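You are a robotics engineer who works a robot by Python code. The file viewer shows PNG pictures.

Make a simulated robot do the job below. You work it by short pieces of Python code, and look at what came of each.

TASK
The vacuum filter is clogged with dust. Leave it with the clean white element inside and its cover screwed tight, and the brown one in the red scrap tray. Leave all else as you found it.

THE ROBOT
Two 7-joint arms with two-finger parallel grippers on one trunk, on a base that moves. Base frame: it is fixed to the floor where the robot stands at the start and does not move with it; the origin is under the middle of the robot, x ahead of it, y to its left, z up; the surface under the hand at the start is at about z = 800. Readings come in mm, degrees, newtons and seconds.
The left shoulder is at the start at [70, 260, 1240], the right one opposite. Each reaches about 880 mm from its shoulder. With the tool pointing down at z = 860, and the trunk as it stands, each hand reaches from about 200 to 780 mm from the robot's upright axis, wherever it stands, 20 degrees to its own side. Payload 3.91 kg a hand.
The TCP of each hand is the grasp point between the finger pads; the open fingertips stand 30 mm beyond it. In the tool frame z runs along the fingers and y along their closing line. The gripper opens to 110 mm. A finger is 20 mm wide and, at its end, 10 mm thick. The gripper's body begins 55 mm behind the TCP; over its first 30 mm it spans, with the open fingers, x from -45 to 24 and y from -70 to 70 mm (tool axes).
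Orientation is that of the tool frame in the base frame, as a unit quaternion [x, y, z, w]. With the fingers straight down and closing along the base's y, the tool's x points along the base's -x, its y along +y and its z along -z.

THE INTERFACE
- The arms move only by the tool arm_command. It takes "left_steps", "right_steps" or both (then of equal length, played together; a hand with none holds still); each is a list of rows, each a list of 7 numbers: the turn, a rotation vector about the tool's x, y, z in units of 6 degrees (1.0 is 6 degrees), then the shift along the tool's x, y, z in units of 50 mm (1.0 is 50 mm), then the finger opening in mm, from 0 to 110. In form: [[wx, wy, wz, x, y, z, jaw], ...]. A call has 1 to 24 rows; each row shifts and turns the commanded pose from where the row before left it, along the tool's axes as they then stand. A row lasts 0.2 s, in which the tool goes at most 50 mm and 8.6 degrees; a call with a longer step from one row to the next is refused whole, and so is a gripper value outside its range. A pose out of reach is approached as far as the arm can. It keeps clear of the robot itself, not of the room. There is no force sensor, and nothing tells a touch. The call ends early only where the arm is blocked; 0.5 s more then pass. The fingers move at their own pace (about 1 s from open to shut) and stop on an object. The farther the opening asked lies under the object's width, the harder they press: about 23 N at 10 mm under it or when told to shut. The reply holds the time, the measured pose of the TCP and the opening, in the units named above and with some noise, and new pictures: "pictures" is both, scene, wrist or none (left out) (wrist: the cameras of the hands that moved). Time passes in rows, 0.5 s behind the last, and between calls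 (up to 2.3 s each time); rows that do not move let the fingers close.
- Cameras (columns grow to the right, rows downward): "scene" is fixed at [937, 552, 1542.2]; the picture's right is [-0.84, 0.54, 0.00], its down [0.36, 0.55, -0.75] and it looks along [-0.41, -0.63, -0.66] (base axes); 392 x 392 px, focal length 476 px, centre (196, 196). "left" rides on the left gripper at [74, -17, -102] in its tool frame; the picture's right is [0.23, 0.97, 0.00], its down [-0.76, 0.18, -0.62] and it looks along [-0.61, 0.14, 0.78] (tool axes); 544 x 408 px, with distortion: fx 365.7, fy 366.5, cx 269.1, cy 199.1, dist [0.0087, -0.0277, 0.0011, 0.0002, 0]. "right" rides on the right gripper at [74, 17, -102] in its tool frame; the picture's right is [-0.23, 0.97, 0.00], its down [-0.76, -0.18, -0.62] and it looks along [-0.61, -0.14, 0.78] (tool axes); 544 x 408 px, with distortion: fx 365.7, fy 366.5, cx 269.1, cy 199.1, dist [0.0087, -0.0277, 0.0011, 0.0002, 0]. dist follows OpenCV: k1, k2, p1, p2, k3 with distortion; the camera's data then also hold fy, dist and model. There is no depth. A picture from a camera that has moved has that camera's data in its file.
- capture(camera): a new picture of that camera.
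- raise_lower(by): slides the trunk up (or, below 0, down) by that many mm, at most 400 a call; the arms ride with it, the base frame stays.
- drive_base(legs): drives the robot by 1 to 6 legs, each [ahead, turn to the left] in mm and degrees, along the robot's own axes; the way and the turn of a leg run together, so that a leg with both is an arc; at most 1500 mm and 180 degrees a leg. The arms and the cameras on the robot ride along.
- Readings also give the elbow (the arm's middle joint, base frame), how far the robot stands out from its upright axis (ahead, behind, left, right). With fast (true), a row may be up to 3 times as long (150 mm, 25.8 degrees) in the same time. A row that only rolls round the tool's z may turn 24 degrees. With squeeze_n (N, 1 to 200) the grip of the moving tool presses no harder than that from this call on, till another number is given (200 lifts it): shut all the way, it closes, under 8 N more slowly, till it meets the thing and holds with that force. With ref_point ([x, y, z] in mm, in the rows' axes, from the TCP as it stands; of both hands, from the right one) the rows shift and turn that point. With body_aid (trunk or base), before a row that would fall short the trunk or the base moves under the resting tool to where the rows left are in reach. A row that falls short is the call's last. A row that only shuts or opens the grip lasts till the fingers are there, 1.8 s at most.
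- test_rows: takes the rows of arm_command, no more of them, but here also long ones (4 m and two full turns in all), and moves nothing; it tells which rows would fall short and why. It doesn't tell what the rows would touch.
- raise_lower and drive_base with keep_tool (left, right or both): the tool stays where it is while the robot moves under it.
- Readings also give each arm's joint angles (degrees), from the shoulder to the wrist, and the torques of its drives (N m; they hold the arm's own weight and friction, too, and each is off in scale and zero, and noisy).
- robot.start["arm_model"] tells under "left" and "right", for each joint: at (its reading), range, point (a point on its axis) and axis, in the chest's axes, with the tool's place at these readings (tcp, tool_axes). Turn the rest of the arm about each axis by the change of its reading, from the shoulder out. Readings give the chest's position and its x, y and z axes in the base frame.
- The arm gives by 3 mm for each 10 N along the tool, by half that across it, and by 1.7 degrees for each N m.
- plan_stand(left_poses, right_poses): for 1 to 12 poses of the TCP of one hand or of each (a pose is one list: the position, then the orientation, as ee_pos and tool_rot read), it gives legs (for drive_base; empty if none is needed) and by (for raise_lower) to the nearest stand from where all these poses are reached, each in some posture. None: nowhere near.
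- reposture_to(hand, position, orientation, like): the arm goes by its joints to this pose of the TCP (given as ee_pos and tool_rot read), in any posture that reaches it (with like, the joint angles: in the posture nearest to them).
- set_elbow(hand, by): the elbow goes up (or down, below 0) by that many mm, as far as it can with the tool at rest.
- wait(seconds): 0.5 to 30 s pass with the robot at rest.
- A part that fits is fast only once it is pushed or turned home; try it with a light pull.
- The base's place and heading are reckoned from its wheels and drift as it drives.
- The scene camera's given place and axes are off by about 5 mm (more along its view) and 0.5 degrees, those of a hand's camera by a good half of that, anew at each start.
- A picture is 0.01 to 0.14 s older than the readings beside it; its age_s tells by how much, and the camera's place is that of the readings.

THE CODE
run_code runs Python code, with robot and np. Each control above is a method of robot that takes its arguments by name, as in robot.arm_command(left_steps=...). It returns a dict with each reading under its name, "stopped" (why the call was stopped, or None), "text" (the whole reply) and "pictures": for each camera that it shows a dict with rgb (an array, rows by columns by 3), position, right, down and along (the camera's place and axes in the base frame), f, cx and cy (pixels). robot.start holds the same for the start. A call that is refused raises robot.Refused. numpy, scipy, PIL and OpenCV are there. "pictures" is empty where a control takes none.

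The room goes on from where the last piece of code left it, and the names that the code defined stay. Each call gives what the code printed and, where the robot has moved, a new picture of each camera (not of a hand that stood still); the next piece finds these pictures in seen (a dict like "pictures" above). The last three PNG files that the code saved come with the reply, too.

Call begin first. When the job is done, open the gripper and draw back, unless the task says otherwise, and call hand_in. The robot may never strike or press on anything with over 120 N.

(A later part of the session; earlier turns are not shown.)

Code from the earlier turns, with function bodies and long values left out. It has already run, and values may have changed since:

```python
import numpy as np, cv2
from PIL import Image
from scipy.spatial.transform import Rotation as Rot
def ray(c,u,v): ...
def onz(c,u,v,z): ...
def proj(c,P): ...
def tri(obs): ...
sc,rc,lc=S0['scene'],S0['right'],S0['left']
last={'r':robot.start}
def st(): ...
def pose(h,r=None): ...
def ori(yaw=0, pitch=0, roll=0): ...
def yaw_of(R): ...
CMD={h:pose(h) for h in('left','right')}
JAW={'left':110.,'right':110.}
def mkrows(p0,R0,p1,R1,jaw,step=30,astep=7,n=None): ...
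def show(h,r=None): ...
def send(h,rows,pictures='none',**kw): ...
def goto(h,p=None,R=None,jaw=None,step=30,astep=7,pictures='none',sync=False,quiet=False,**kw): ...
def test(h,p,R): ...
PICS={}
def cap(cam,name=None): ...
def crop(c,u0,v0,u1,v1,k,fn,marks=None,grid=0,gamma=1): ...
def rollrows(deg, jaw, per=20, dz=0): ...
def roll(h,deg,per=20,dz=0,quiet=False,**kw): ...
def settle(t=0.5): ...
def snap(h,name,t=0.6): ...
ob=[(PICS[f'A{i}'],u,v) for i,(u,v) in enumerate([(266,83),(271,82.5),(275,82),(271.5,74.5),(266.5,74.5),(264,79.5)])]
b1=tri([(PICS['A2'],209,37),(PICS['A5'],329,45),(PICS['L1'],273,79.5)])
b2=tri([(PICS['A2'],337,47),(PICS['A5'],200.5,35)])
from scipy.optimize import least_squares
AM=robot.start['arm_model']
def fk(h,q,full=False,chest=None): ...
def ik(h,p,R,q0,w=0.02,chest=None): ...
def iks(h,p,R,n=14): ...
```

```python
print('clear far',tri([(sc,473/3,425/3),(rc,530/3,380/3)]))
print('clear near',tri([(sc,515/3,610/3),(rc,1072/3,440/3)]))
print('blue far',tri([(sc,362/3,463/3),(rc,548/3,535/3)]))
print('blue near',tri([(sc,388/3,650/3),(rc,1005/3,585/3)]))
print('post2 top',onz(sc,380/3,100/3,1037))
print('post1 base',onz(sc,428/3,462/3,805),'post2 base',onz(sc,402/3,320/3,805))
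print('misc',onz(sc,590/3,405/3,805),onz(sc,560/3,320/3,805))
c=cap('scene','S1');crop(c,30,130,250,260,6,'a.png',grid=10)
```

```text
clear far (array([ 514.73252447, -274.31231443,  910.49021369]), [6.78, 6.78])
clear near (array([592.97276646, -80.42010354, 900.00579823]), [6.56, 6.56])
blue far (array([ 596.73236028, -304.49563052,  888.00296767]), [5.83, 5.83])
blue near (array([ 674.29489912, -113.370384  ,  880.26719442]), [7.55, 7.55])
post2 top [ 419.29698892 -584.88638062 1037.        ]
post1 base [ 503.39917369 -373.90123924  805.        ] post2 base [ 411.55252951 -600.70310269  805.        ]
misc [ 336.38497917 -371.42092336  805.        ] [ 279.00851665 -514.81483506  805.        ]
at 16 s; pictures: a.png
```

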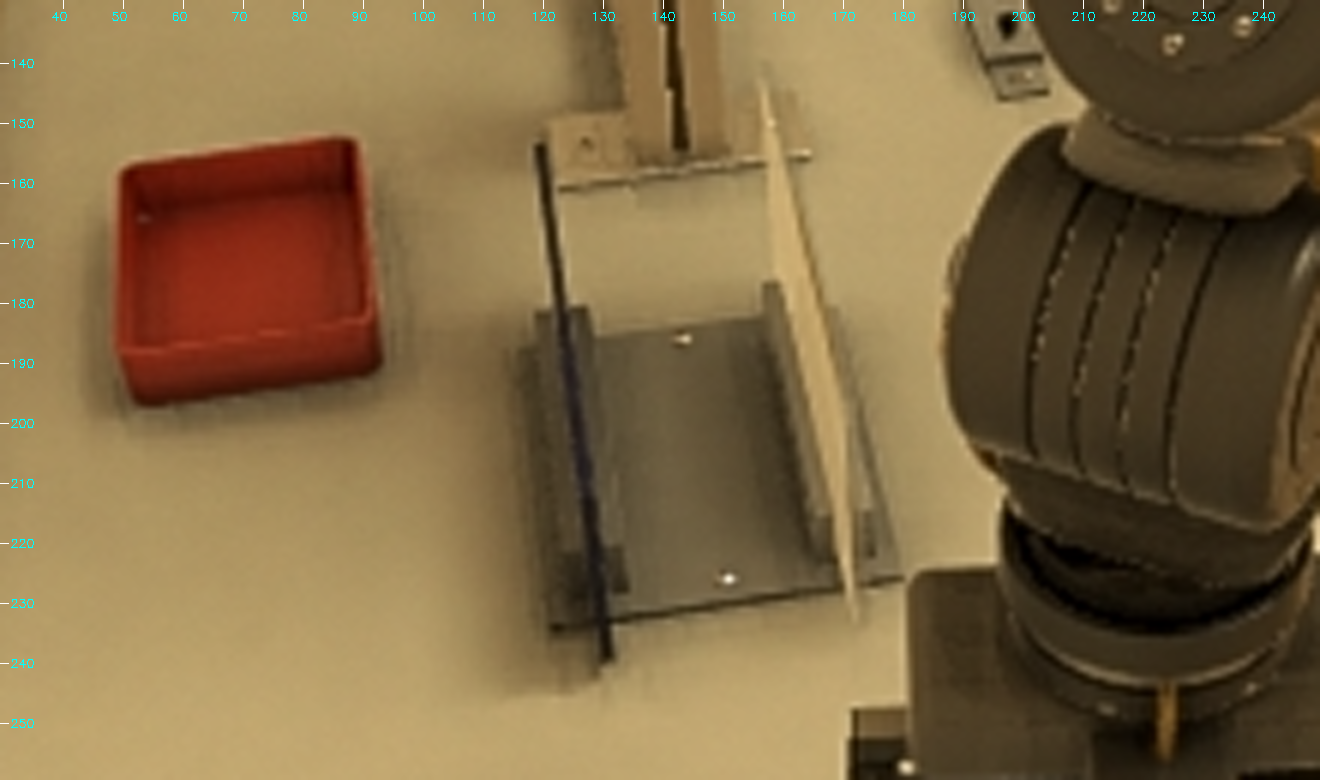

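```python
def fk(h,q,full=False,chest=None):
    m=AM[h];Rr=np.eye(3);t=np.zeros(3);pts=[]
    for i in range(7):
        a=np.array(m['axis'][i]);p=np.array(m['point'][i])
        pts.append(Rr@p+t)
        Ri=Rot.from_rotvec(a/np.linalg.norm(a)*np.radians(q[i]-m['at'][i])).as_matrix()
        t=t+Rr@(p-Ri@p);Rr=Rr@Ri
    if chest is None: c=np.array(st()['chest position']);C=np.array(st()['chest axes']).T
    else: c=np.array(chest[:3],float);C=Rot.from_euler('z',chest[3],degrees=True).as_matrix()
    P=C@(Rr@np.array(m['tcp'])+t)+c;R=Rot.from_matrix(C@Rr@np.array(m['tool_axes']).T)
    return (P,R,[C@x+c for x in pts]) if full else (P,R)
qr=np.array(st()['right_joint angles']);qr[6]=0
ql=np.array(st()['left_joint angles']);ql[6]=0
for ch in [(48,13,1240,15),(45,20,1240,22),(0,0,1240,30)]:
    print(ch)
    for h,p,R,q0 in [('right',[664,180,850],ori(180),qr),('right',[697,-372,850],ori(180),qr),('right',[443,-126,850],ori(180),qr),('left',[664,180,850],ori(180),ql)]:
        q,e=ik(h,np.array(p,float),R,q0,w=0.005,chest=ch);pts=fk(h,q,True,ch)[2]
        print('  ',h,p,np.round(q),round(e,1),'elbow',np.round(pts[3]),'wr',np.round(pts[4]))
```

```text
(48, 13, 1240, 15)
   right [664, 180, 850] [  85.  -22. -147.   29.  -51.   43.   -6.] 0.0 elbow [ 472.   19. 1184.] wr [ 612.  185. 1097.]
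   right [697, -372, 850] [  88.   54. -116.   70.  -63.    8.  -57.] 0.0 elbow [ 493. -438. 1216.] wr [ 691. -363. 1117.]
   right [443, -126, 850] [  89.   32. -124.  132.  -64.  -23.   20.] 0.0 elbow [ 551. -309. 1218.] wr [ 471. -116. 1112.]
   left [664, 180, 850] [  86.  -21. -146.   31.  -51.   41.  -36.] 0.0 elbow [ 420.  225. 1188.] wr [ 622.  150. 1098.]
(45, 20, 1240, 22)
   right [664, 180, 850] [  87.   -4. -122.   45.  -64.   19.  -12.] 0.0 elbow [ 533.   -4. 1201.] wr [ 639.  185. 1113.]
   right [697, -372, 850] [  97.   64. -132.   77.  -55.   10.  -53.] 0.0 elbow [ 504. -432. 1241.] wr [ 689. -361. 1116.]
   right [443, -126, 850] [  87.   42. -124.  138.  -65.  -27.   22.] 0.0 elbow [ 570. -302. 1209.] wr [ 476. -113. 1109.]
   left [664, 180, 850] [  88.  -23. -141.   38.  -45.   34.  -34.] 32.9 elbow [ 389.  261. 1203.] wr [ 587.  182. 1106.]
(0, 0, 1240, 30)
   right [664, 180, 850] [  85.    2. -122.   38.  -65.   22.  -18.] 0.0 elbow [ 510.    9. 1192.] wr [ 637.  189. 1112.]
   right [697, -372, 850] [  97.   70. -133.   71.  -56.   13.  -56.] 0.0 elbow [ 496. -416. 1236.] wr [ 687. -358. 1116.]
   right [443, -126, 850] [  86.   53. -121.  135.  -66.  -25.   17.] 0.0 elbow [ 547. -316. 1208.] wr [ 474. -116. 1110.]
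   left [664, 180, 850] [  85.  -23. -127.   36.  -47.   20.  -47.] 94.2 elbow [ 306.  280. 1191.] wr [ 517.  214. 1112.]
at 16 s; pictures: none, as the robot has not moved
```

```python
goto('left',[600,230,1060],sync=True)
roll('left',180)
goto('left',[500,290,1080])
CMD['right']=pose('right')
roll('right',-150)
r=robot.drive_base(legs=[[0,22],[48,0]]);last['r']=r;print(r['text'])
settle();CMD={h:pose(h) for h in('left','right')}
show('left');show('right')
```

```text
left t=17.5 p=[ 598.4  231.7 1062.6] yaw=60.3 z=[ 0.003 -0.001 -1.   ] w=110.1 stop=None
   q=[117.8, 19.6, -128.1, 84.0, -64.7, 28.6, -147.7] tq=[22.31, -0.6, 6.74, -3.3, 0.09, 0.13, -0.22]
left t=19.8 p=[ 600.6  229.5 1063.4] yaw=-119.5 z=[ 0.001 -0.002 -1.   ] w=110.1 stop=None
   q=[113.6, 21.3, -119.0, 81.6, -73.4, 24.5, 28.7] tq=[22.7, -0.58, 7.3, -2.86, 0.06, 0.04, -0.21]
left t=21.9 p=[ 502.7  288.5 1083.6] yaw=-119.8 z=[-0.001  0.002 -1.   ] w=110.1 stop=None
   q=[123.2, 36.7, -120.8, 109.6, -72.1, 21.3, 39.3] tq=[19.26, -2.47, 7.91, -2.36, 0.06, 0.07, -0.2]
right t=24.0 p=[ 429.9 -153.7 1176.9] yaw=-150.0 z=[-0.002  0.001 -1.   ] w=110.0 stop=None
   q=[136.6, 22.2, -113.4, 119.3, -64.7, 35.3, -23.8] tq=[17.01, 0.97, 5.6, -3.39, -0.78, 0.11, 0.18]
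t: 26.8
left_ee_pos: [400.2, 472.8, 1084.1]
left_tool_rot: [0.753, 0.658, 0.0, 0.0]
left_grip_width: 110.1
left_joint angles: [123.1, 36.7, -120.7, 109.5, -72.2, 21.3, 39.2]
left_joint torques: [18.72, -2.93, 8.11, -2.1, 0.12, -0.03, -0.13]
left_elbow: [190.0, 576.9, 1401.8]
right_ee_pos: [499.8, 36.5, 1177.0]
right_tool_rot: [0.898, 0.44, -0.001, 0.0]
right_grip_width: 110.0
right_joint angles: [136.6, 22.3, -113.4, 119.3, -64.8, 35.3, -23.9]
right_joint torques: [16.7, 0.64, 6.13, -3.58, -0.62, 0.1, 0.21]
right_elbow: [487.7, -211.2, 1492.5]
trunk travel left (down, up): [-750.0, 190.0]
robot x, y, heading: [43.8, 16.7, 22.2]
stands out: [568.0, 284.0, 543.0, 448.0]
chest position: [42.0, 18.0, 1239.7]
chest axes: [[0.9264, 0.3766, 0.0008], [-0.3766, 0.9264, -0.0001], [-0.0008, -0.0003, 1.0]]
left t=27.3 p=[ 400.1  474.1 1083.1] yaw=-97.7 z=[ 0.  0. -1.] w=110.1 stop=None
   q=[123.1, 36.7, -120.7, 109.5, -72.2, 21.3, 39.2] tq=[18.75, -3.09, 7.9, -2.45, 0.09, 0.11, -0.2]
right t=27.3 p=[ 501.    36.4 1177.4] yaw=-127.8 z=[-0.002 -0.001 -1.   ] w=110.0 stop=None
   q=[136.6, 22.3, -113.4, 119.3, -64.8, 35.3, -23.9] tq=[16.84, 0.35, 5.81, -3.6, -0.66, 0.23, 0.12]
at 27 s; pictures: scene, right, left
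```

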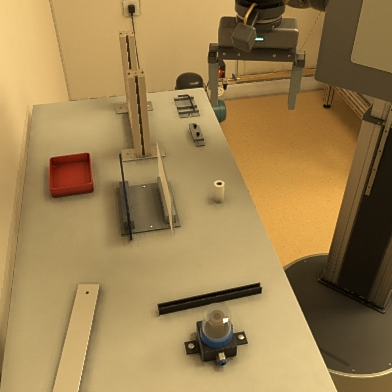

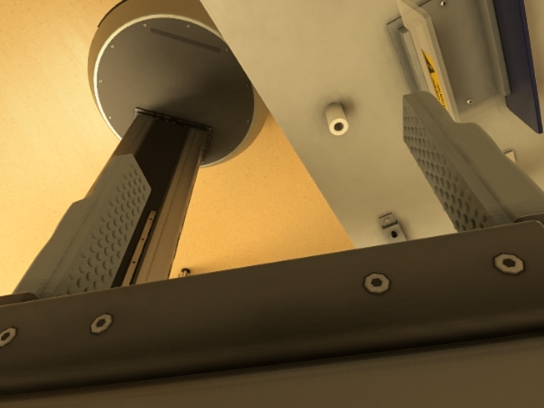

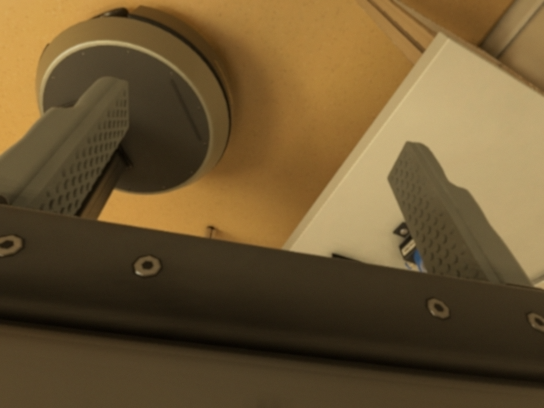

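```python
print(test('right',[664,180,1000],ori(-120)))
goto('right',[640,160,1050],ori(-120))
goto('right',[664,180,960],ori(-120),sync=True)
roll('right',60)
ims=[]
for i in range(5):
    if i: roll('right',-70)
    c=snap('right',f'B{i}')
    ims.append(crop(c,120,0,420,220,2,None,grid=20))
ims.append(ims[0]*0)
Image.fromarray(np.vstack([np.hstack(ims[0:2]),np.hstack(ims[2:4]),np.hstack(ims[4:6])])).save('a.png')
```

```text
every row is in reach
right t=29.3 p=[ 636.9  157.3 1052.2] yaw=-120.3 z=[-0.001 -0.003 -1.   ] w=110.0 stop=None
   q=[116.0, 1.9, -128.7, 75.9, -59.0, 33.9, -53.2] tq=[23.44, 3.87, 5.3, -3.62, -0.57, 0.18, 0.16]
right t=31.3 p=[667.1 182.  958.4] yaw=-120.3 z=[ 0.001  0.003 -1.   ] w=110.0 stop=None
   q=[102.0, -3.5, -130.0, 58.1, -59.7, 30.8, -61.9] tq=[24.88, 2.05, 4.34, -3.49, -0.55, 0.26, 0.16]
right t=32.5 p=[667.2 182.  957.2] yaw=-59.8 z=[ 0.002  0.003 -1.   ] w=110.0 stop=None
   q=[101.2, -3.2, -128.6, 57.4, -61.1, 29.8, -123.3] tq=[25.91, 2.24, 4.37, -3.35, -0.55, 0.24, 0.13]
right t=34.4 p=[668.4 183.5 959.5] yaw=-129.9 z=[ 0.003  0.004 -1.   ] w=110.0 stop=None
   q=[97.3, -2.2, -116.7, 51.7, -72.5, 22.2, -62.2] tq=[25.32, 2.58, 5.18, -1.98, -0.54, 0.1, 0.11]
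right t=36.6 p=[665.6 182.6 957.8] yaw=160.0 z=[ 0.001  0.006 -1.   ] w=110.0 stop=None
   q=[97.5, -2.0, -117.0, 52.5, -72.0, 22.3, 8.6] tq=[26.01, 2.61, 5.33, -1.97, -0.71, 0.09, 0.21]
right t=38.7 p=[666.4 181.7 958.4] yaw=90.2 z=[-0.001  0.004 -1.   ] w=110.0 stop=None
   q=[96.5, -2.0, -116.2, 51.8, -72.4, 21.3, 77.7] tq=[26.28, 1.93, 5.16, -1.79, -0.69, 0.25, 0.11]
right t=40.7 p=[667.9 180.9 958.9] yaw=19.9 z=[ 0.002  0.    -1.   ] w=110.0 stop=None
   q=[95.9, -2.0, -114.0, 50.3, -74.6, 19.8, 145.9] tq=[25.32, 1.2, 4.9, -1.97, -0.55, 0.23, 0.15]
at 41 s; pictures: scene, right, a.png
```

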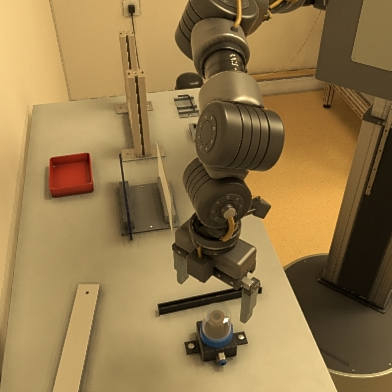

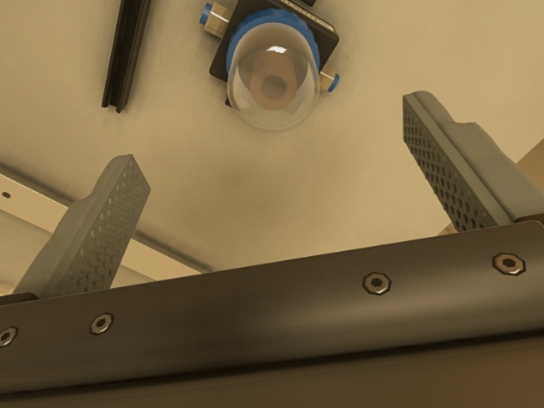

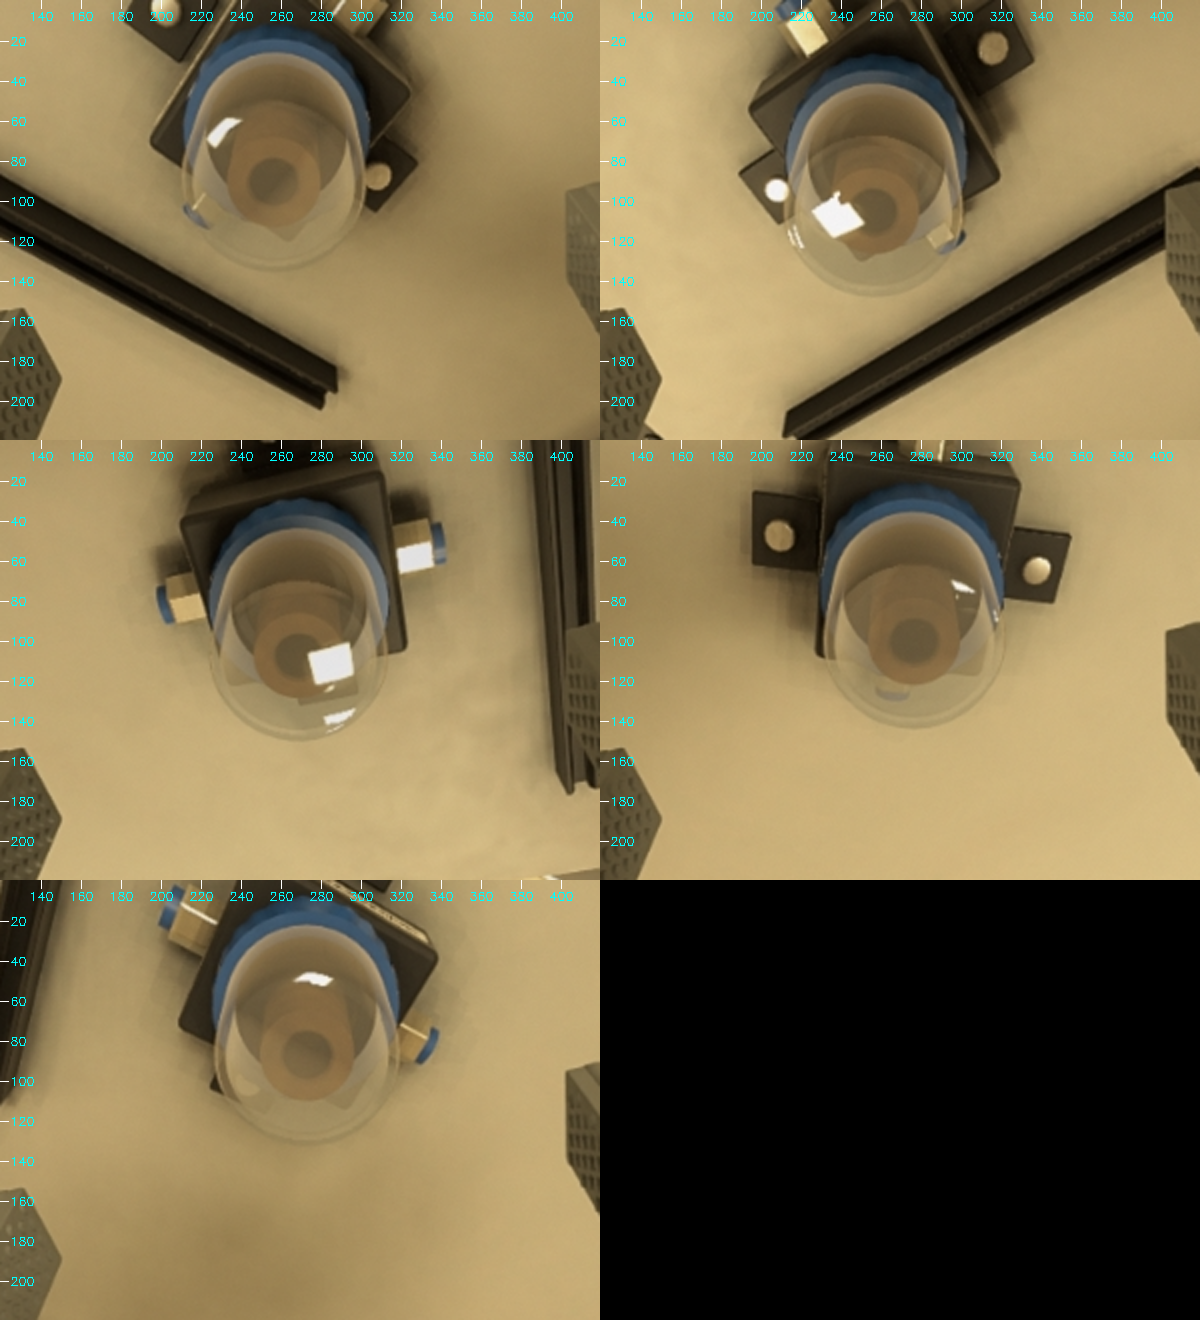

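```python
for i in range(5): print(PICS[f'B{i}']['tcp'][0], PICS[f'B{i}']['position']-PICS[f'B{i}']['tcp'][1].apply([74,17,-102]))
CMD['right']=(np.array([667.1,182.1,958.5]),Rot.from_rotvec([0.0034,-0.0014,0])*ori(20))
for i,y in enumerate([-60,-130,-200,-270,-340]): PICS[f'B{i}']['cmd']=(CMD['right'][0],Rot.from_rotvec([0.0034,-0.0014,0])*ori(y))
def snap(h,name,t=0.6):
    settle(t);c=cap(h,name);c['tcp']=pose(h);c['w']=st()[h+'_grip_width'];c['cmd']=CMD[h];return c
ims=[]
views=[([600,150,960],ori(20)),([580,140,1060],ori(30)),([640,100,1000],ori(90)),([650,170,1080],ori(90)),([690,130,970],ori(130)),([620,200,1000],ori(130))]
for i,(p,R) in enumerate(views):
    goto('right',p,R,quiet=True);c=snap('right',f'C{i}');show('right')
    ims.append(crop(c,100,0,440,260,2,None,grid=20))
Image.fromarray(np.vstack([np.hstack(ims[0:2]),np.hstack(ims[2:4]),np.hstack(ims[4:6])])).save('a.png')
```

```text
[667.3 182.2 957. ] [667.07753979 182.32851101 957.99429876]
[668.5 183.3 959.2] [668.3559081  183.25024401 957.87214355]
[665.7 182.6 957.9] [666.10928726 183.82613767 958.27947047]
[666.6 181.9 958.1] [666.25593421 182.43219736 958.49097642]
[667.8 181.1 958.6] [667.71098198 182.01803713 958.44429342]
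right t=42.8 p=[599.9 150.6 957.5] yaw=20.1 z=[ 0.002  0.002 -1.   ] w=110.0 stop=None
   q=[97.2, 8.0, -107.8, 80.5, -74.5, 9.7, 164.7] tq=[23.64, 1.14, 7.23, -1.25, -0.65, 0.25, 0.14]
right t=44.8 p=[ 582.9  140.6 1059.4] yaw=29.9 z=[-0.006  0.    -1.   ] w=110.0 stop=None
   q=[111.3, 9.5, -110.5, 89.4, -73.4, 21.4, 161.5] tq=[22.52, 2.27, 6.93, -2.26, -0.6, 0.21, 0.17]
right t=47.8 p=[640.3 100.9 998.4] yaw=90.0 z=[-0.001  0.001 -1.   ] w=110.0 stop=None
   q=[110.1, 11.3, -126.1, 85.0, -59.7, 22.4, 95.4] tq=[23.73, 1.63, 6.11, -2.25, -0.66, 0.21, 0.19]
right t=49.9 p=[ 649.5  171.  1079.8] yaw=90.0 z=[-0.001  0.001 -1.   ] w=110.0 stop=None
   q=[115.8, -0.6, -127.3, 67.8, -64.3, 37.7, 90.6] tq=[23.92, 3.66, 4.99, -3.58, -0.65, 0.2, 0.16]
right t=52.3 p=[689.8 129.1 966.6] yaw=129.7 z=[-0.002  0.001 -1.   ] w=110.0 stop=None
   q=[103.4, 4.2, -128.9, 63.6, -60.6, 28.4, 44.4] tq=[25.81, 1.51, 4.89, -3.12, -0.68, 0.19, 0.15]
right t=54.6 p=[620.1 203.  997.5] yaw=129.7 z=[-0.002  0.001 -1.   ] w=110.0 stop=None
   q=[105.7, -3.4, -121.7, 66.5, -65.5, 27.3, 53.6] tq=[24.2, 2.88, 5.2, -2.73, -0.67, 0.19, 0.17]
at 55 s; pictures: scene, right, a.png
```

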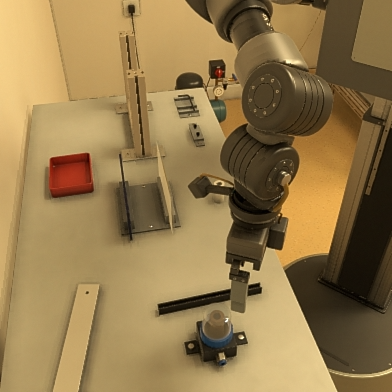

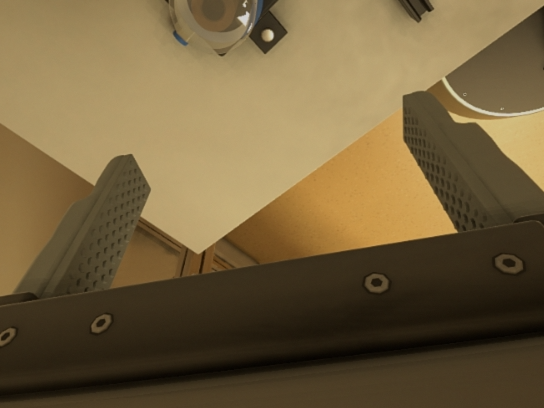

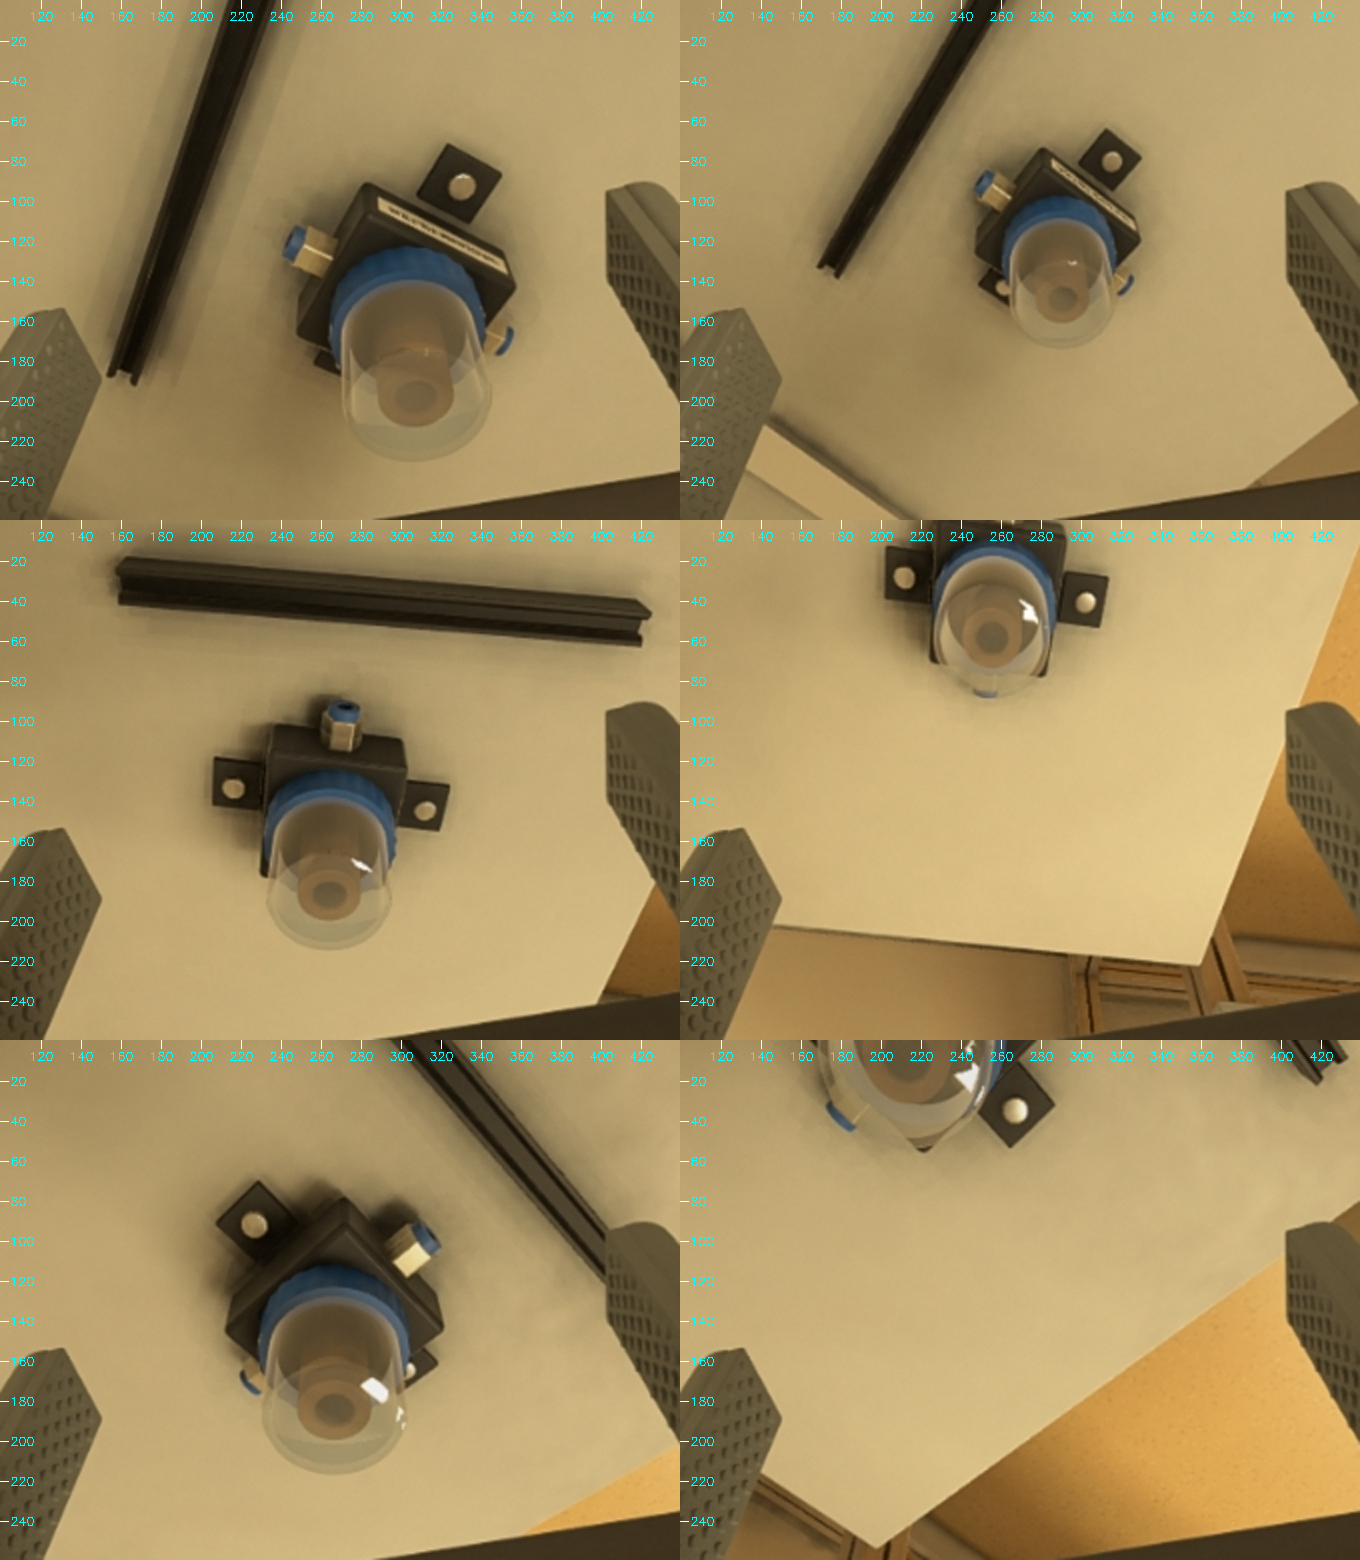

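```python
OBS={'B0':dict(e=(255.5,89.5),b=[(308.5,87.5)]),'B1':dict(e=(255.5,105),b=[(316,23.5),(208,94.5)]),'B2':dict(e=(269,107),b=[]),
'B3':dict(e=(276.5,100),b=[(209.5,47.5),(338,64.5)]),'B4':dict(e=(273,87),b=[]),
'C0':dict(e=(307.5,197.5),b=[(330.5,93)]),'C1':dict(e=(291,148.5),b=[(315.5,80)]),'C2':dict(e=(264,186.5),b=[(216,133.5),(312,144.5)]),
'C3':dict(e=(255.5,58),b=[(211.5,28),(302,40.5)]),'C4':dict(e=(266.5,183.5),b=[(226.5,92)]),'C5':dict(b=[(267,34.5)])}
P0=np.array([[664,180,875],[621,196,803],[708,164,803.]])
obs=[]
for k,o in OBS.items():
    if 'e' in o: obs.append((k,0,o['e']))
    for b in o['b']:
        j=1+np.argmin(np.linalg.norm(proj(PICS[k],P0[1:])-b,axis=1));obs.append((k,j,b))
def camaxes(c): return np.stack([c['right'],c['down'],c['along']],1)
# nominal mount from the start data
NOM={}
for h in('left','right'):
    M=np.array({'left':[[.2275,.9738,0],[-.761,.1779,-.6239],[-.6076,.1416,.7816]],'right':[[-.2275,.9738,0],[-.761,-.1779,-.6239],[-.6076,-.1416,.7816]]}[h]).T
    NOM[h]=(np.array([74,-17 if h=='left' else 17,-102.]),Rot.from_matrix(M))
def mkcam(c,h,x,src):
    if src=='cam': p=np.array(c['position']);R=Rot.from_matrix(camaxes(c))
    else:
        tp,tR=c[src];p=tp+tR.apply(NOM[h][0]);R=tR*NOM[h][1]
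    p=p+R.apply(x[3:6]);M=(R*Rot.from_rotvec(np.radians(x[:3]))).as_matrix()
    d=dict(c);d.update(position=p,right=M[:,0],down=M[:,1],along=M[:,2]);return d
for src in('cam','tcp','cmd'):
    def f(x):
        P=x[6:].reshape(-1,3)
        return np.r_[np.concatenate([proj(mkcam(PICS[k],'right',x,src),P[j])[0]-uv for k,j,uv in obs]),x[:3]/.4,x[3:6]/3]
    o=least_squares(f,np.r_[np.zeros(6),P0.ravel()])
    print(src,np.round(o.x[:6],2),np.round(o.x[6:].reshape(-1,3),1).tolist(),'rms',np.sqrt(np.mean(o.fun[:-6]**2)))
    print(np.round(np.sqrt(np.diag(np.linalg.inv(o.jac.T@o.jac))),2))
    if src=='cam': XR=o.x[:6].copy()
```

```text
cam [ 0.56  0.25 -0.37  1.42  0.33  0.05] [[661.3, 185.2, 877.9], [619.9, 200.4, 805.2], [702.9, 170.1, 804.7]] rms 0.6634084227915601
[0.16 0.16 0.2  0.65 1.98 2.39 0.21 0.21 3.18 0.35 0.37 3.43 0.37 0.35
 3.45]
tcp [ 0.57 -0.05 -0.01  2.18  0.05  0.06] [[661.5, 184.9, 877.2], [620.6, 200.7, 803.8], [703.3, 169.6, 803.2]] rms 0.7848061287271318
[0.16 0.16 0.2  0.65 1.98 2.38 0.21 0.21 3.18 0.35 0.37 3.44 0.37 0.35
 3.45]
cmd [ 0.19  0.13 -0.04  1.73 -0.24 -0.07] [[661.5, 184.8, 880.7], [620.8, 199.4, 809.6], [702.4, 169.5, 810.5]] rms 1.1309590679639694
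[0.16 0.16 0.2  0.64 1.98 2.39 0.21 0.21 3.18 0.35 0.37 3.43 0.36 0.34
 3.44]
at 55 s; pictures: none, as the robot has not moved
```

```python
FX=np.array([661.4,185.0])
def RC(c): return mkcam(c,'right',XR,'cam')
print(test('right',[590,120,920],ori(45,40)))
print(test('left',[545,300,905],ori(-45,45)))
q,e=ik('left',np.array([545,300,905.]),ori(-45,45),st()['left_joint angles'],w=0.005);print(np.round(q),e,fk('left',q,True)[2][3])
q,e=ik('right',np.array([590,120,920.]),ori(45,40),st()['right_joint angles'],w=0.005);print(np.round(q),e,fk('right',q,True)[2][3])
```

```text
every row is in reach
every row is in reach
[ 66.  34. -81.  97. -42. -10.  71.] 0.0007649928876292096 [ 222.04802088  569.94340997 1110.65447658]
[ 75.  30. -92. 115. -59. -49. 136.] 0.0003260841477306097 [ 573.04508895 -225.06459094 1151.75528114]
at 55 s; pictures: scene
```

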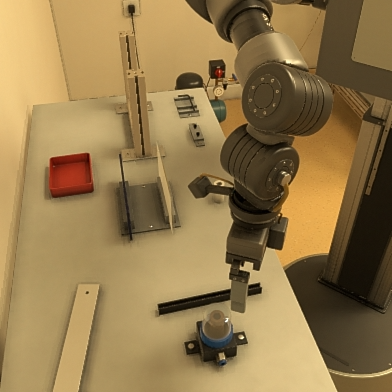

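```python
goto('right',[590,120,980],ori(45,20))
goto('right',[590,120,915],ori(45,40))
c=snap('right','D0');show('right')
crop(c,140,0,420,260,4,'a.png',grid=10)
roll('left',-150)
c=snap('left','room')
```

```text
right t=57.7 p=[589.1 119.8 978.7] yaw=44.9 z=[ 0.246  0.24  -0.939] w=110.0 stop=None
   q=[97.2, 21.5, -103.6, 108.2, -68.4, -15.1, 152.4] tq=[21.5, 1.1, 8.22, -0.19, -0.22, -0.04, 0.08]
right t=58.7 p=[590.4 119.3 914.6] yaw=44.9 z=[ 0.45   0.455 -0.768] w=110.0 stop=None
   q=[84.8, 28.2, -108.4, 115.1, -47.4, -46.6, 139.5] tq=[20.05, 1.38, 8.18, 1.94, 0.18, -0.29, 0.16]
right t=59.3 p=[590.  119.2 914.6] yaw=44.9 z=[ 0.45   0.457 -0.767] w=110.0 stop=None
   q=[84.7, 28.3, -108.4, 115.2, -47.2, -46.6, 139.3] tq=[20.25, 1.7, 8.05, 1.46, 0.24, -0.2, 0.08]
left t=61.8 p=[ 400.6  473.8 1083. ] yaw=112.4 z=[-0.002  0.001 -1.   ] w=110.1 stop=None
   q=[126.4, 34.6, -127.8, 110.1, -65.8, 22.3, -109.3] tq=[18.14, -3.47, 7.82, -2.29, 0.2, -0.01, -0.14]
at 62 s; pictures: scene, right, left, a.png
```

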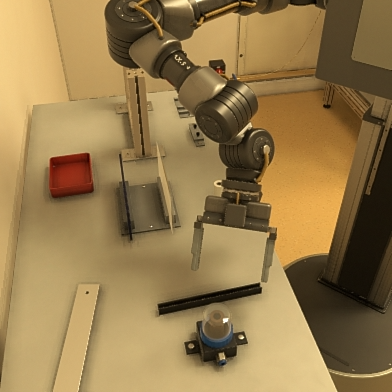

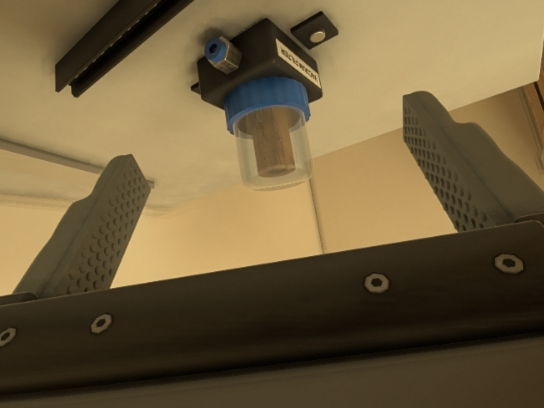

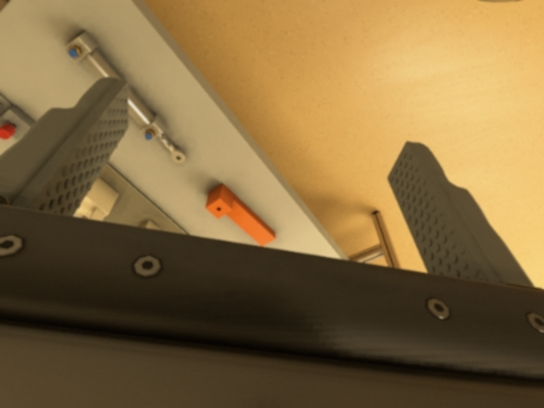

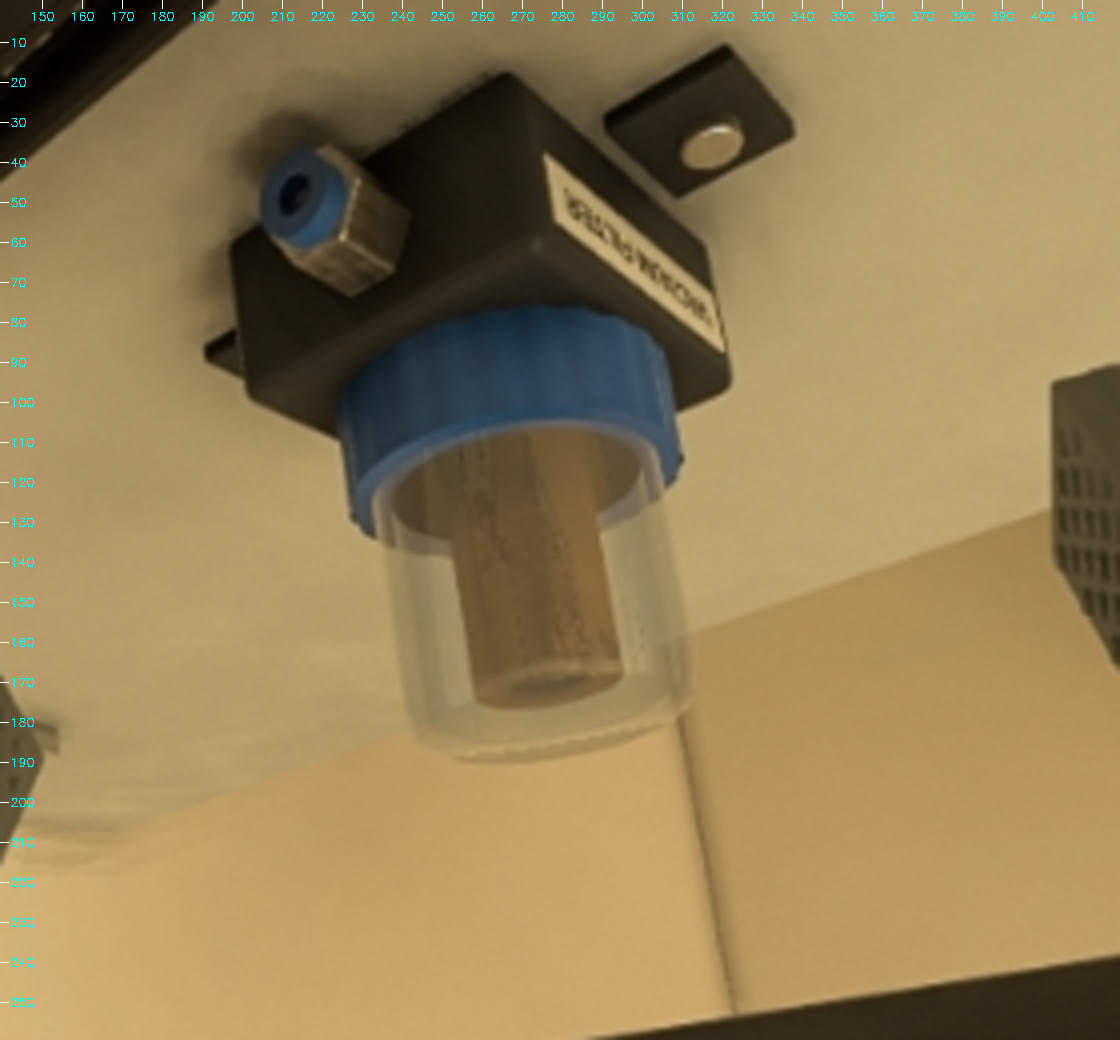

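```python
obs+= [('D0',0,(276.5,169.5)),('D0',1,(317.3,36))]
def f(x):
    P=x[6:].reshape(-1,3)
    return np.r_[np.concatenate([proj(mkcam(PICS[k],'right',x,'cam'),P[j])[0]-uv for k,j,uv in obs]),x[:3]/.4,x[3:6]/3]
o=least_squares(f,np.r_[np.zeros(6),P0.ravel()]);XR=o.x[:6].copy();PB=o.x[6:].reshape(-1,3)
print(np.round(XR,2),np.round(PB,1).tolist(),np.sqrt(np.mean(o.fun[:-6]**2)),np.round(o.fun[-10:-6],1))
def circ(cx,cy,z,r,n=60):
    a=np.linspace(0,2*np.pi,n,endpoint=False);return np.stack([cx+r*np.cos(a),cy+r*np.sin(a),np.full(n,z)],1)
def side(c,xy,z0,z1,w=45,k=8,fn=None,gamma=1):
    # picture re-drawn on the upright plane through xy that faces the camera
    d=np.array(xy)-c['position'][:2];d/=np.linalg.norm(d);e=np.array([d[1],-d[0]])
    S,Z=np.meshgrid(np.arange(-w,w,1/k),np.arange(z1,z0,-1/k))
    P=np.stack([xy[0]+S*e[0],xy[1]+S*e[1],Z],-1).reshape(-1,3)-c['position']
    X=P@camaxes(c);x=X[:,0]/X[:,2];y=X[:,1]/X[:,2]
    k1,k2,p1,p2,k3=c['dist'] if c.get('dist') is not None else [0]*5
    r2=x*x+y*y;g=1+k1*r2+k2*r2*r2
    u=c['f']*(x*g+2*p1*x*y+p2*(r2+2*x*x))+c['cx'];v=c.get('fy',c['f'])*(y*g+p1*(r2+2*y*y)+2*p2*x*y)+c['cy']
    src=c['rgb'] if gamma==1 else (255*(c['rgb']/255.)**gamma).astype(np.uint8)
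    im=cv2.remap(src,u.reshape(S.shape).astype(np.float32),v.reshape(S.shape).astype(np.float32),cv2.INTER_CUBIC)
    for z in range(int(np.ceil(z0/5)*5),int(z1),5):
        yy=int((z1-z)*k);cv2.line(im,(0,yy),(10,yy),(255,255,255),1);cv2.line(im,(int(w*k)-3,yy),(int(w*k)+3,yy),(0,255,0),1)
        if z%10==0: cv2.putText(im,str(z),(12,yy+4),0,.45,(0,255,255),1)
    for s_ in range(-int(w//10)*10,int(w),10):
        xx=int((s_+w)*k);cv2.line(im,(xx,0),(xx,10),(255,255,255),1);cv2.putText(im,str(s_),(xx-10,22),0,.45,(0,255,255),1)
    if fn: Image.fromarray(im).save(fn)
    return im
c=RC(PICS['D0']);print(c['position'])
side(c,PB[0,:2],780,910,w=50,fn='a.png')
x,y=PB[0,:2]
m=proj(c,np.vstack([circ(x,y,877,10,30),circ(x,y,886,21),circ(x,y,845,24),circ(x,y,829,24)]))
crop(c,180,0,350,210,6,'b.png',marks=m,grid=10)
```

```text
[ 0.56  0.26 -0.34  1.29  0.96 -0.67] [[661.3, 185.3, 879.0], [619.9, 200.4, 806.2], [702.9, 170.1, 805.8]] 0.6647849733529917 [-1.1  0.1 -0.4  0.1]
[489.29766758  46.25452692 947.26586779]
at 62 s; pictures: a.png, b.png
```

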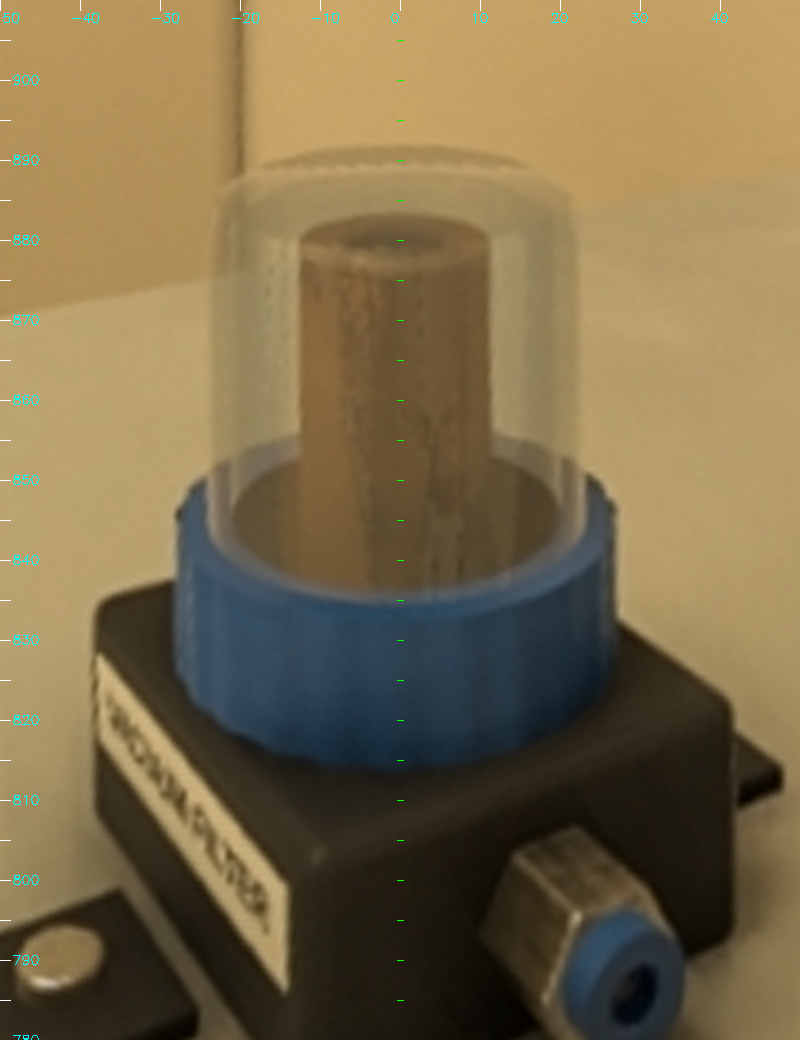

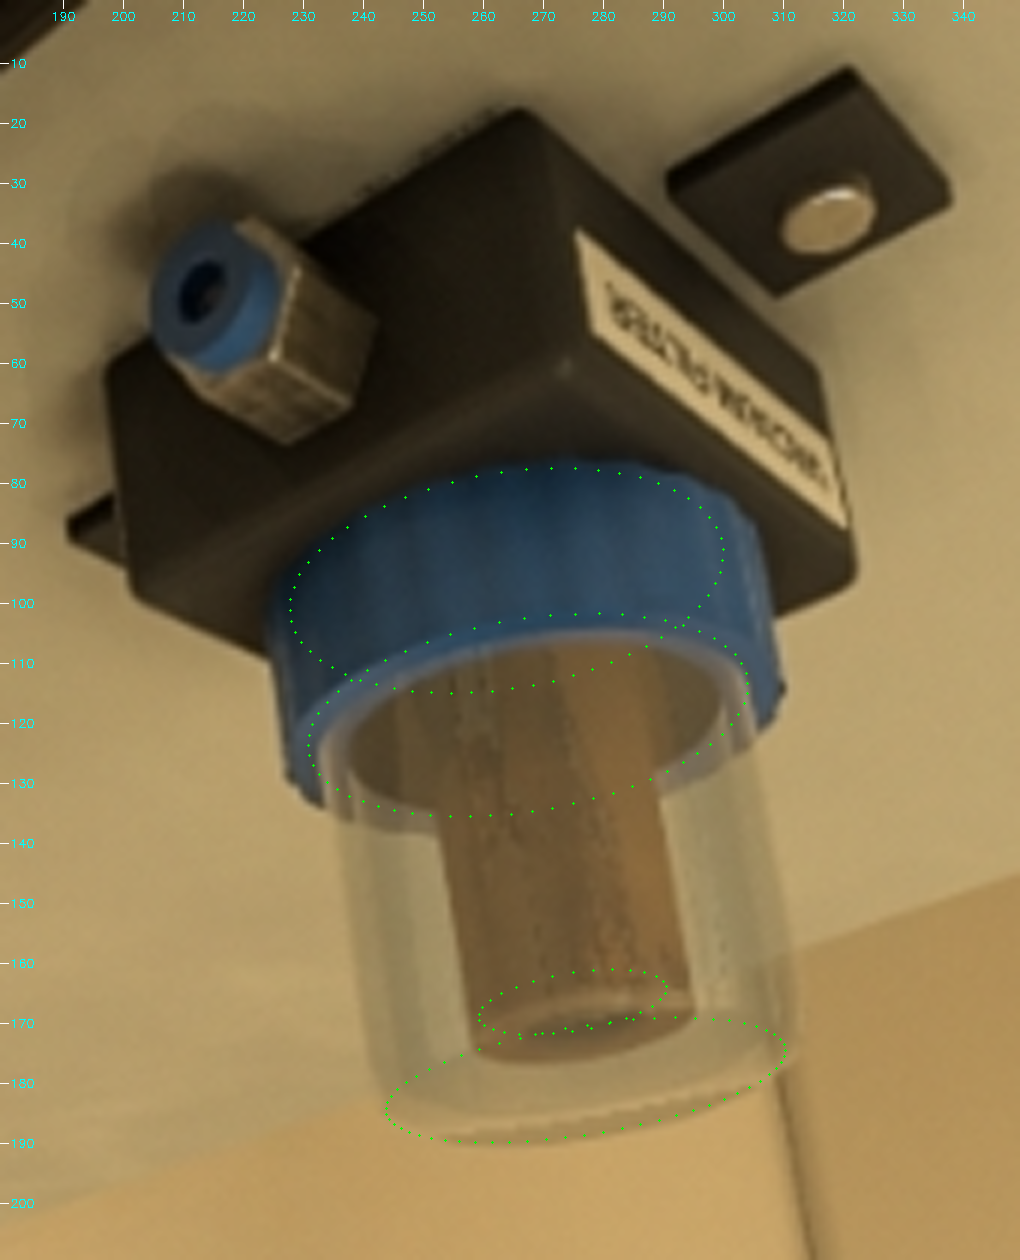

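```python
FX=np.array([661.3,185.2])
goto('right',[600,130,985],ori(45,15),quiet=True)
goto('right',[*FX,960],ori(15))
roll('left',202.6)
print(yaw_of(CMD['left'][1]))
goto('left',[500,345,1000],ori(-45,30))
goto('left',[545,302,900],ori(-45,47))
c=snap('left','O0');show('left');show('right')
side(c,FX,780,930,w=60,k=6,fn='a.png')
```

```text
right t=65.5 p=[660.8 188.  957.6] yaw=14.8 z=[-0.005 -0.007 -1.   ] w=110.0 stop=None
   q=[94.8, -3.2, -112.4, 48.5, -76.2, 18.8, 150.1] tq=[26.14, 1.79, 5.37, -1.45, -0.54, 0.15, 0.21]
left t=68.1 p=[ 399.8  474.3 1083.7] yaw=-44.7 z=[-0.     0.004 -1.   ] w=110.1 stop=None
   q=[121.7, 37.1, -118.9, 109.4, -73.6, 20.4, 92.0] tq=[18.57, -2.43, 8.06, -2.39, 0.11, 0.12, -0.22]
-45.10360976239411
left t=70.0 p=[501.2 342.5 999.5] yaw=-44.9 z=[ 0.352 -0.348 -0.869] w=110.1 stop=None
   q=[101.0, 35.0, -110.2, 108.7, -44.5, 0.6, 97.0] tq=[20.23, 0.33, 9.66, -0.39, 1.31, -0.05, -0.21]
left t=71.3 p=[545.7 302.3 899.2] yaw=-45.1 z=[ 0.515 -0.516 -0.685] w=110.1 stop=None
   q=[82.1, 33.3, -110.1, 98.9, -19.8, -5.2, 80.7] tq=[20.69, 1.99, 9.69, 1.48, 1.94, 0.07, -0.2]
left t=71.9 p=[545.2 302.2 899.5] yaw=-45.1 z=[ 0.518 -0.515 -0.683] w=110.1 stop=None
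   q=[82.1, 33.3, -110.1, 98.9, -19.8, -5.2, 80.7] tq=[21.03, 1.81, 9.57, 1.18, 1.82, 0.18, -0.15]
right t=71.9 p=[661.4 187.9 958.5] yaw=15.1 z=[-0.005 -0.005 -1.   ] w=110.0 stop=None
   q=[97.1, -3.2, -115.0, 50.3, -74.8, 21.7, 152.0] tq=[25.82, 1.83, 5.06, -2.14, -0.66, 0.22, 0.15]
at 72 s; pictures: scene, right, left, a.png
```

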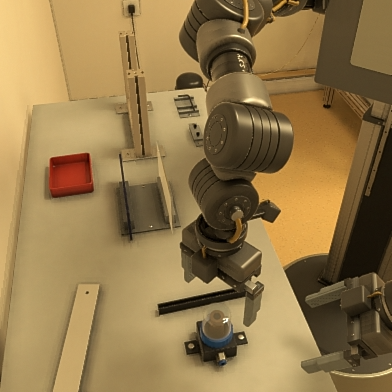

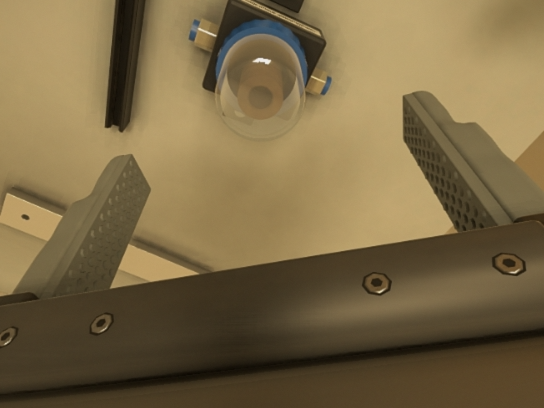

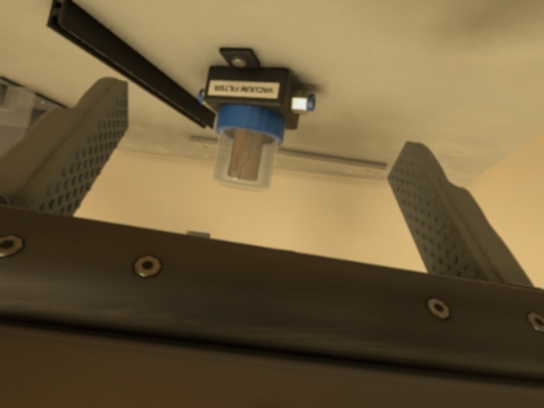

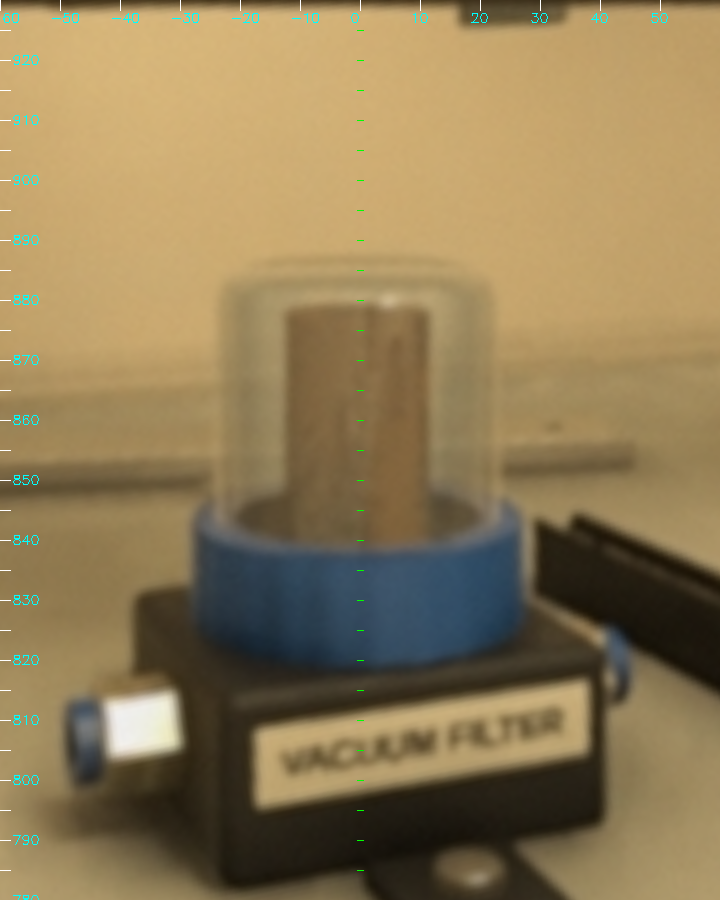

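```python
def meas(h,t=0.5):
    settle(t);p,R=pose(h);c=cap(h)
    R2=Rot.from_matrix(camaxes(c))*NOM[h][1].inv();p2=c['position']-R2.apply(NOM[h][0])
    return (p+p2)/2,Rot.from_quat([R.as_quat(),R2.as_quat()]).mean(),c
def servo(h,p=None,R=None,tol=0.5,atol=0.25,n=2,gain=0.9):
    p=CMD[h][0] if p is None else np.array(p,float);R=CMD[h][1] if R is None else R
    for i in range(n+1):
        pm,Rm,c=meas(h);e=p-pm;ea=np.degrees((Rm.inv()*R).as_rotvec())
        print('  err',np.round(e,1),np.round(ea,2))
        if (np.abs(e).max()<tol and np.abs(ea).max()<atol) or i==n: break
        send(h,[[*(gain*ea/6),*(gain*Rm.inv().apply(e)/50),JAW[h]]])
    CMD[h]=(p,R);return c
def look(name,xy=None,fn='a.png',z0=790,z1=930,t=0.5):
    xy=FX if xy is None else xy
    a=snap('right',name+'r',t);b=cap('left',name+'l')
    i1=side(b,xy,z0,z1,w=55,k=6);i2=crop(a,130,40,410,320,3,None,grid=20)
    H=max(i1.shape[0],i2.shape[0])
    Image.fromarray(np.hstack([np.pad(i,((0,H-i.shape[0]),(0,0),(0,0))) for i in(i1,i2)])).save(fn)
    return a,b
servo('right',[*FX,960],ori(15))
goto('right',[*FX,885],ori(15),jaw=80,step=15)
servo('right')
look('E0');show('right')
```

```text
err [-0.3 -2.8  0.8] [-0.2 -0.3 -0. ]
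  err [-0.1 -0.3  0.4] [ 0.26  0.02 -0.1 ]
  err [-0.5 -0.5 -0.6] [ 0.22  0.07 -0.09]
right t=75.9 p=[660.2 182.4 884.5] yaw=14.8 z=[-0.002  0.002 -1.   ] w=80.1 stop=None
   q=[88.5, -3.5, -116.9, 47.0, -68.6, 16.7, 151.2] tq=[25.93, 1.26, 5.11, -1.47, -0.73, 0.15, 0.22]
  err [0.8 1.6 0.1] [ 0.18  0.03 -0.06]
  err [-0.   0.9 -0.6] [-0.49  0.04 -0.04]
  err [ 0.3  0.3 -0.6] [ 0.17  0.05 -0.04]
right t=80.2 p=[660.8 185.  885.8] yaw=14.9 z=[-0.001  0.004 -1.   ] w=80.1 stop=None
   q=[88.5, -3.7, -116.8, 46.5, -68.7, 17.0, 150.9] tq=[25.68, 1.0, 4.68, -1.53, -0.65, 0.22, 0.15]
at 80 s; pictures: scene, right, a.png
```

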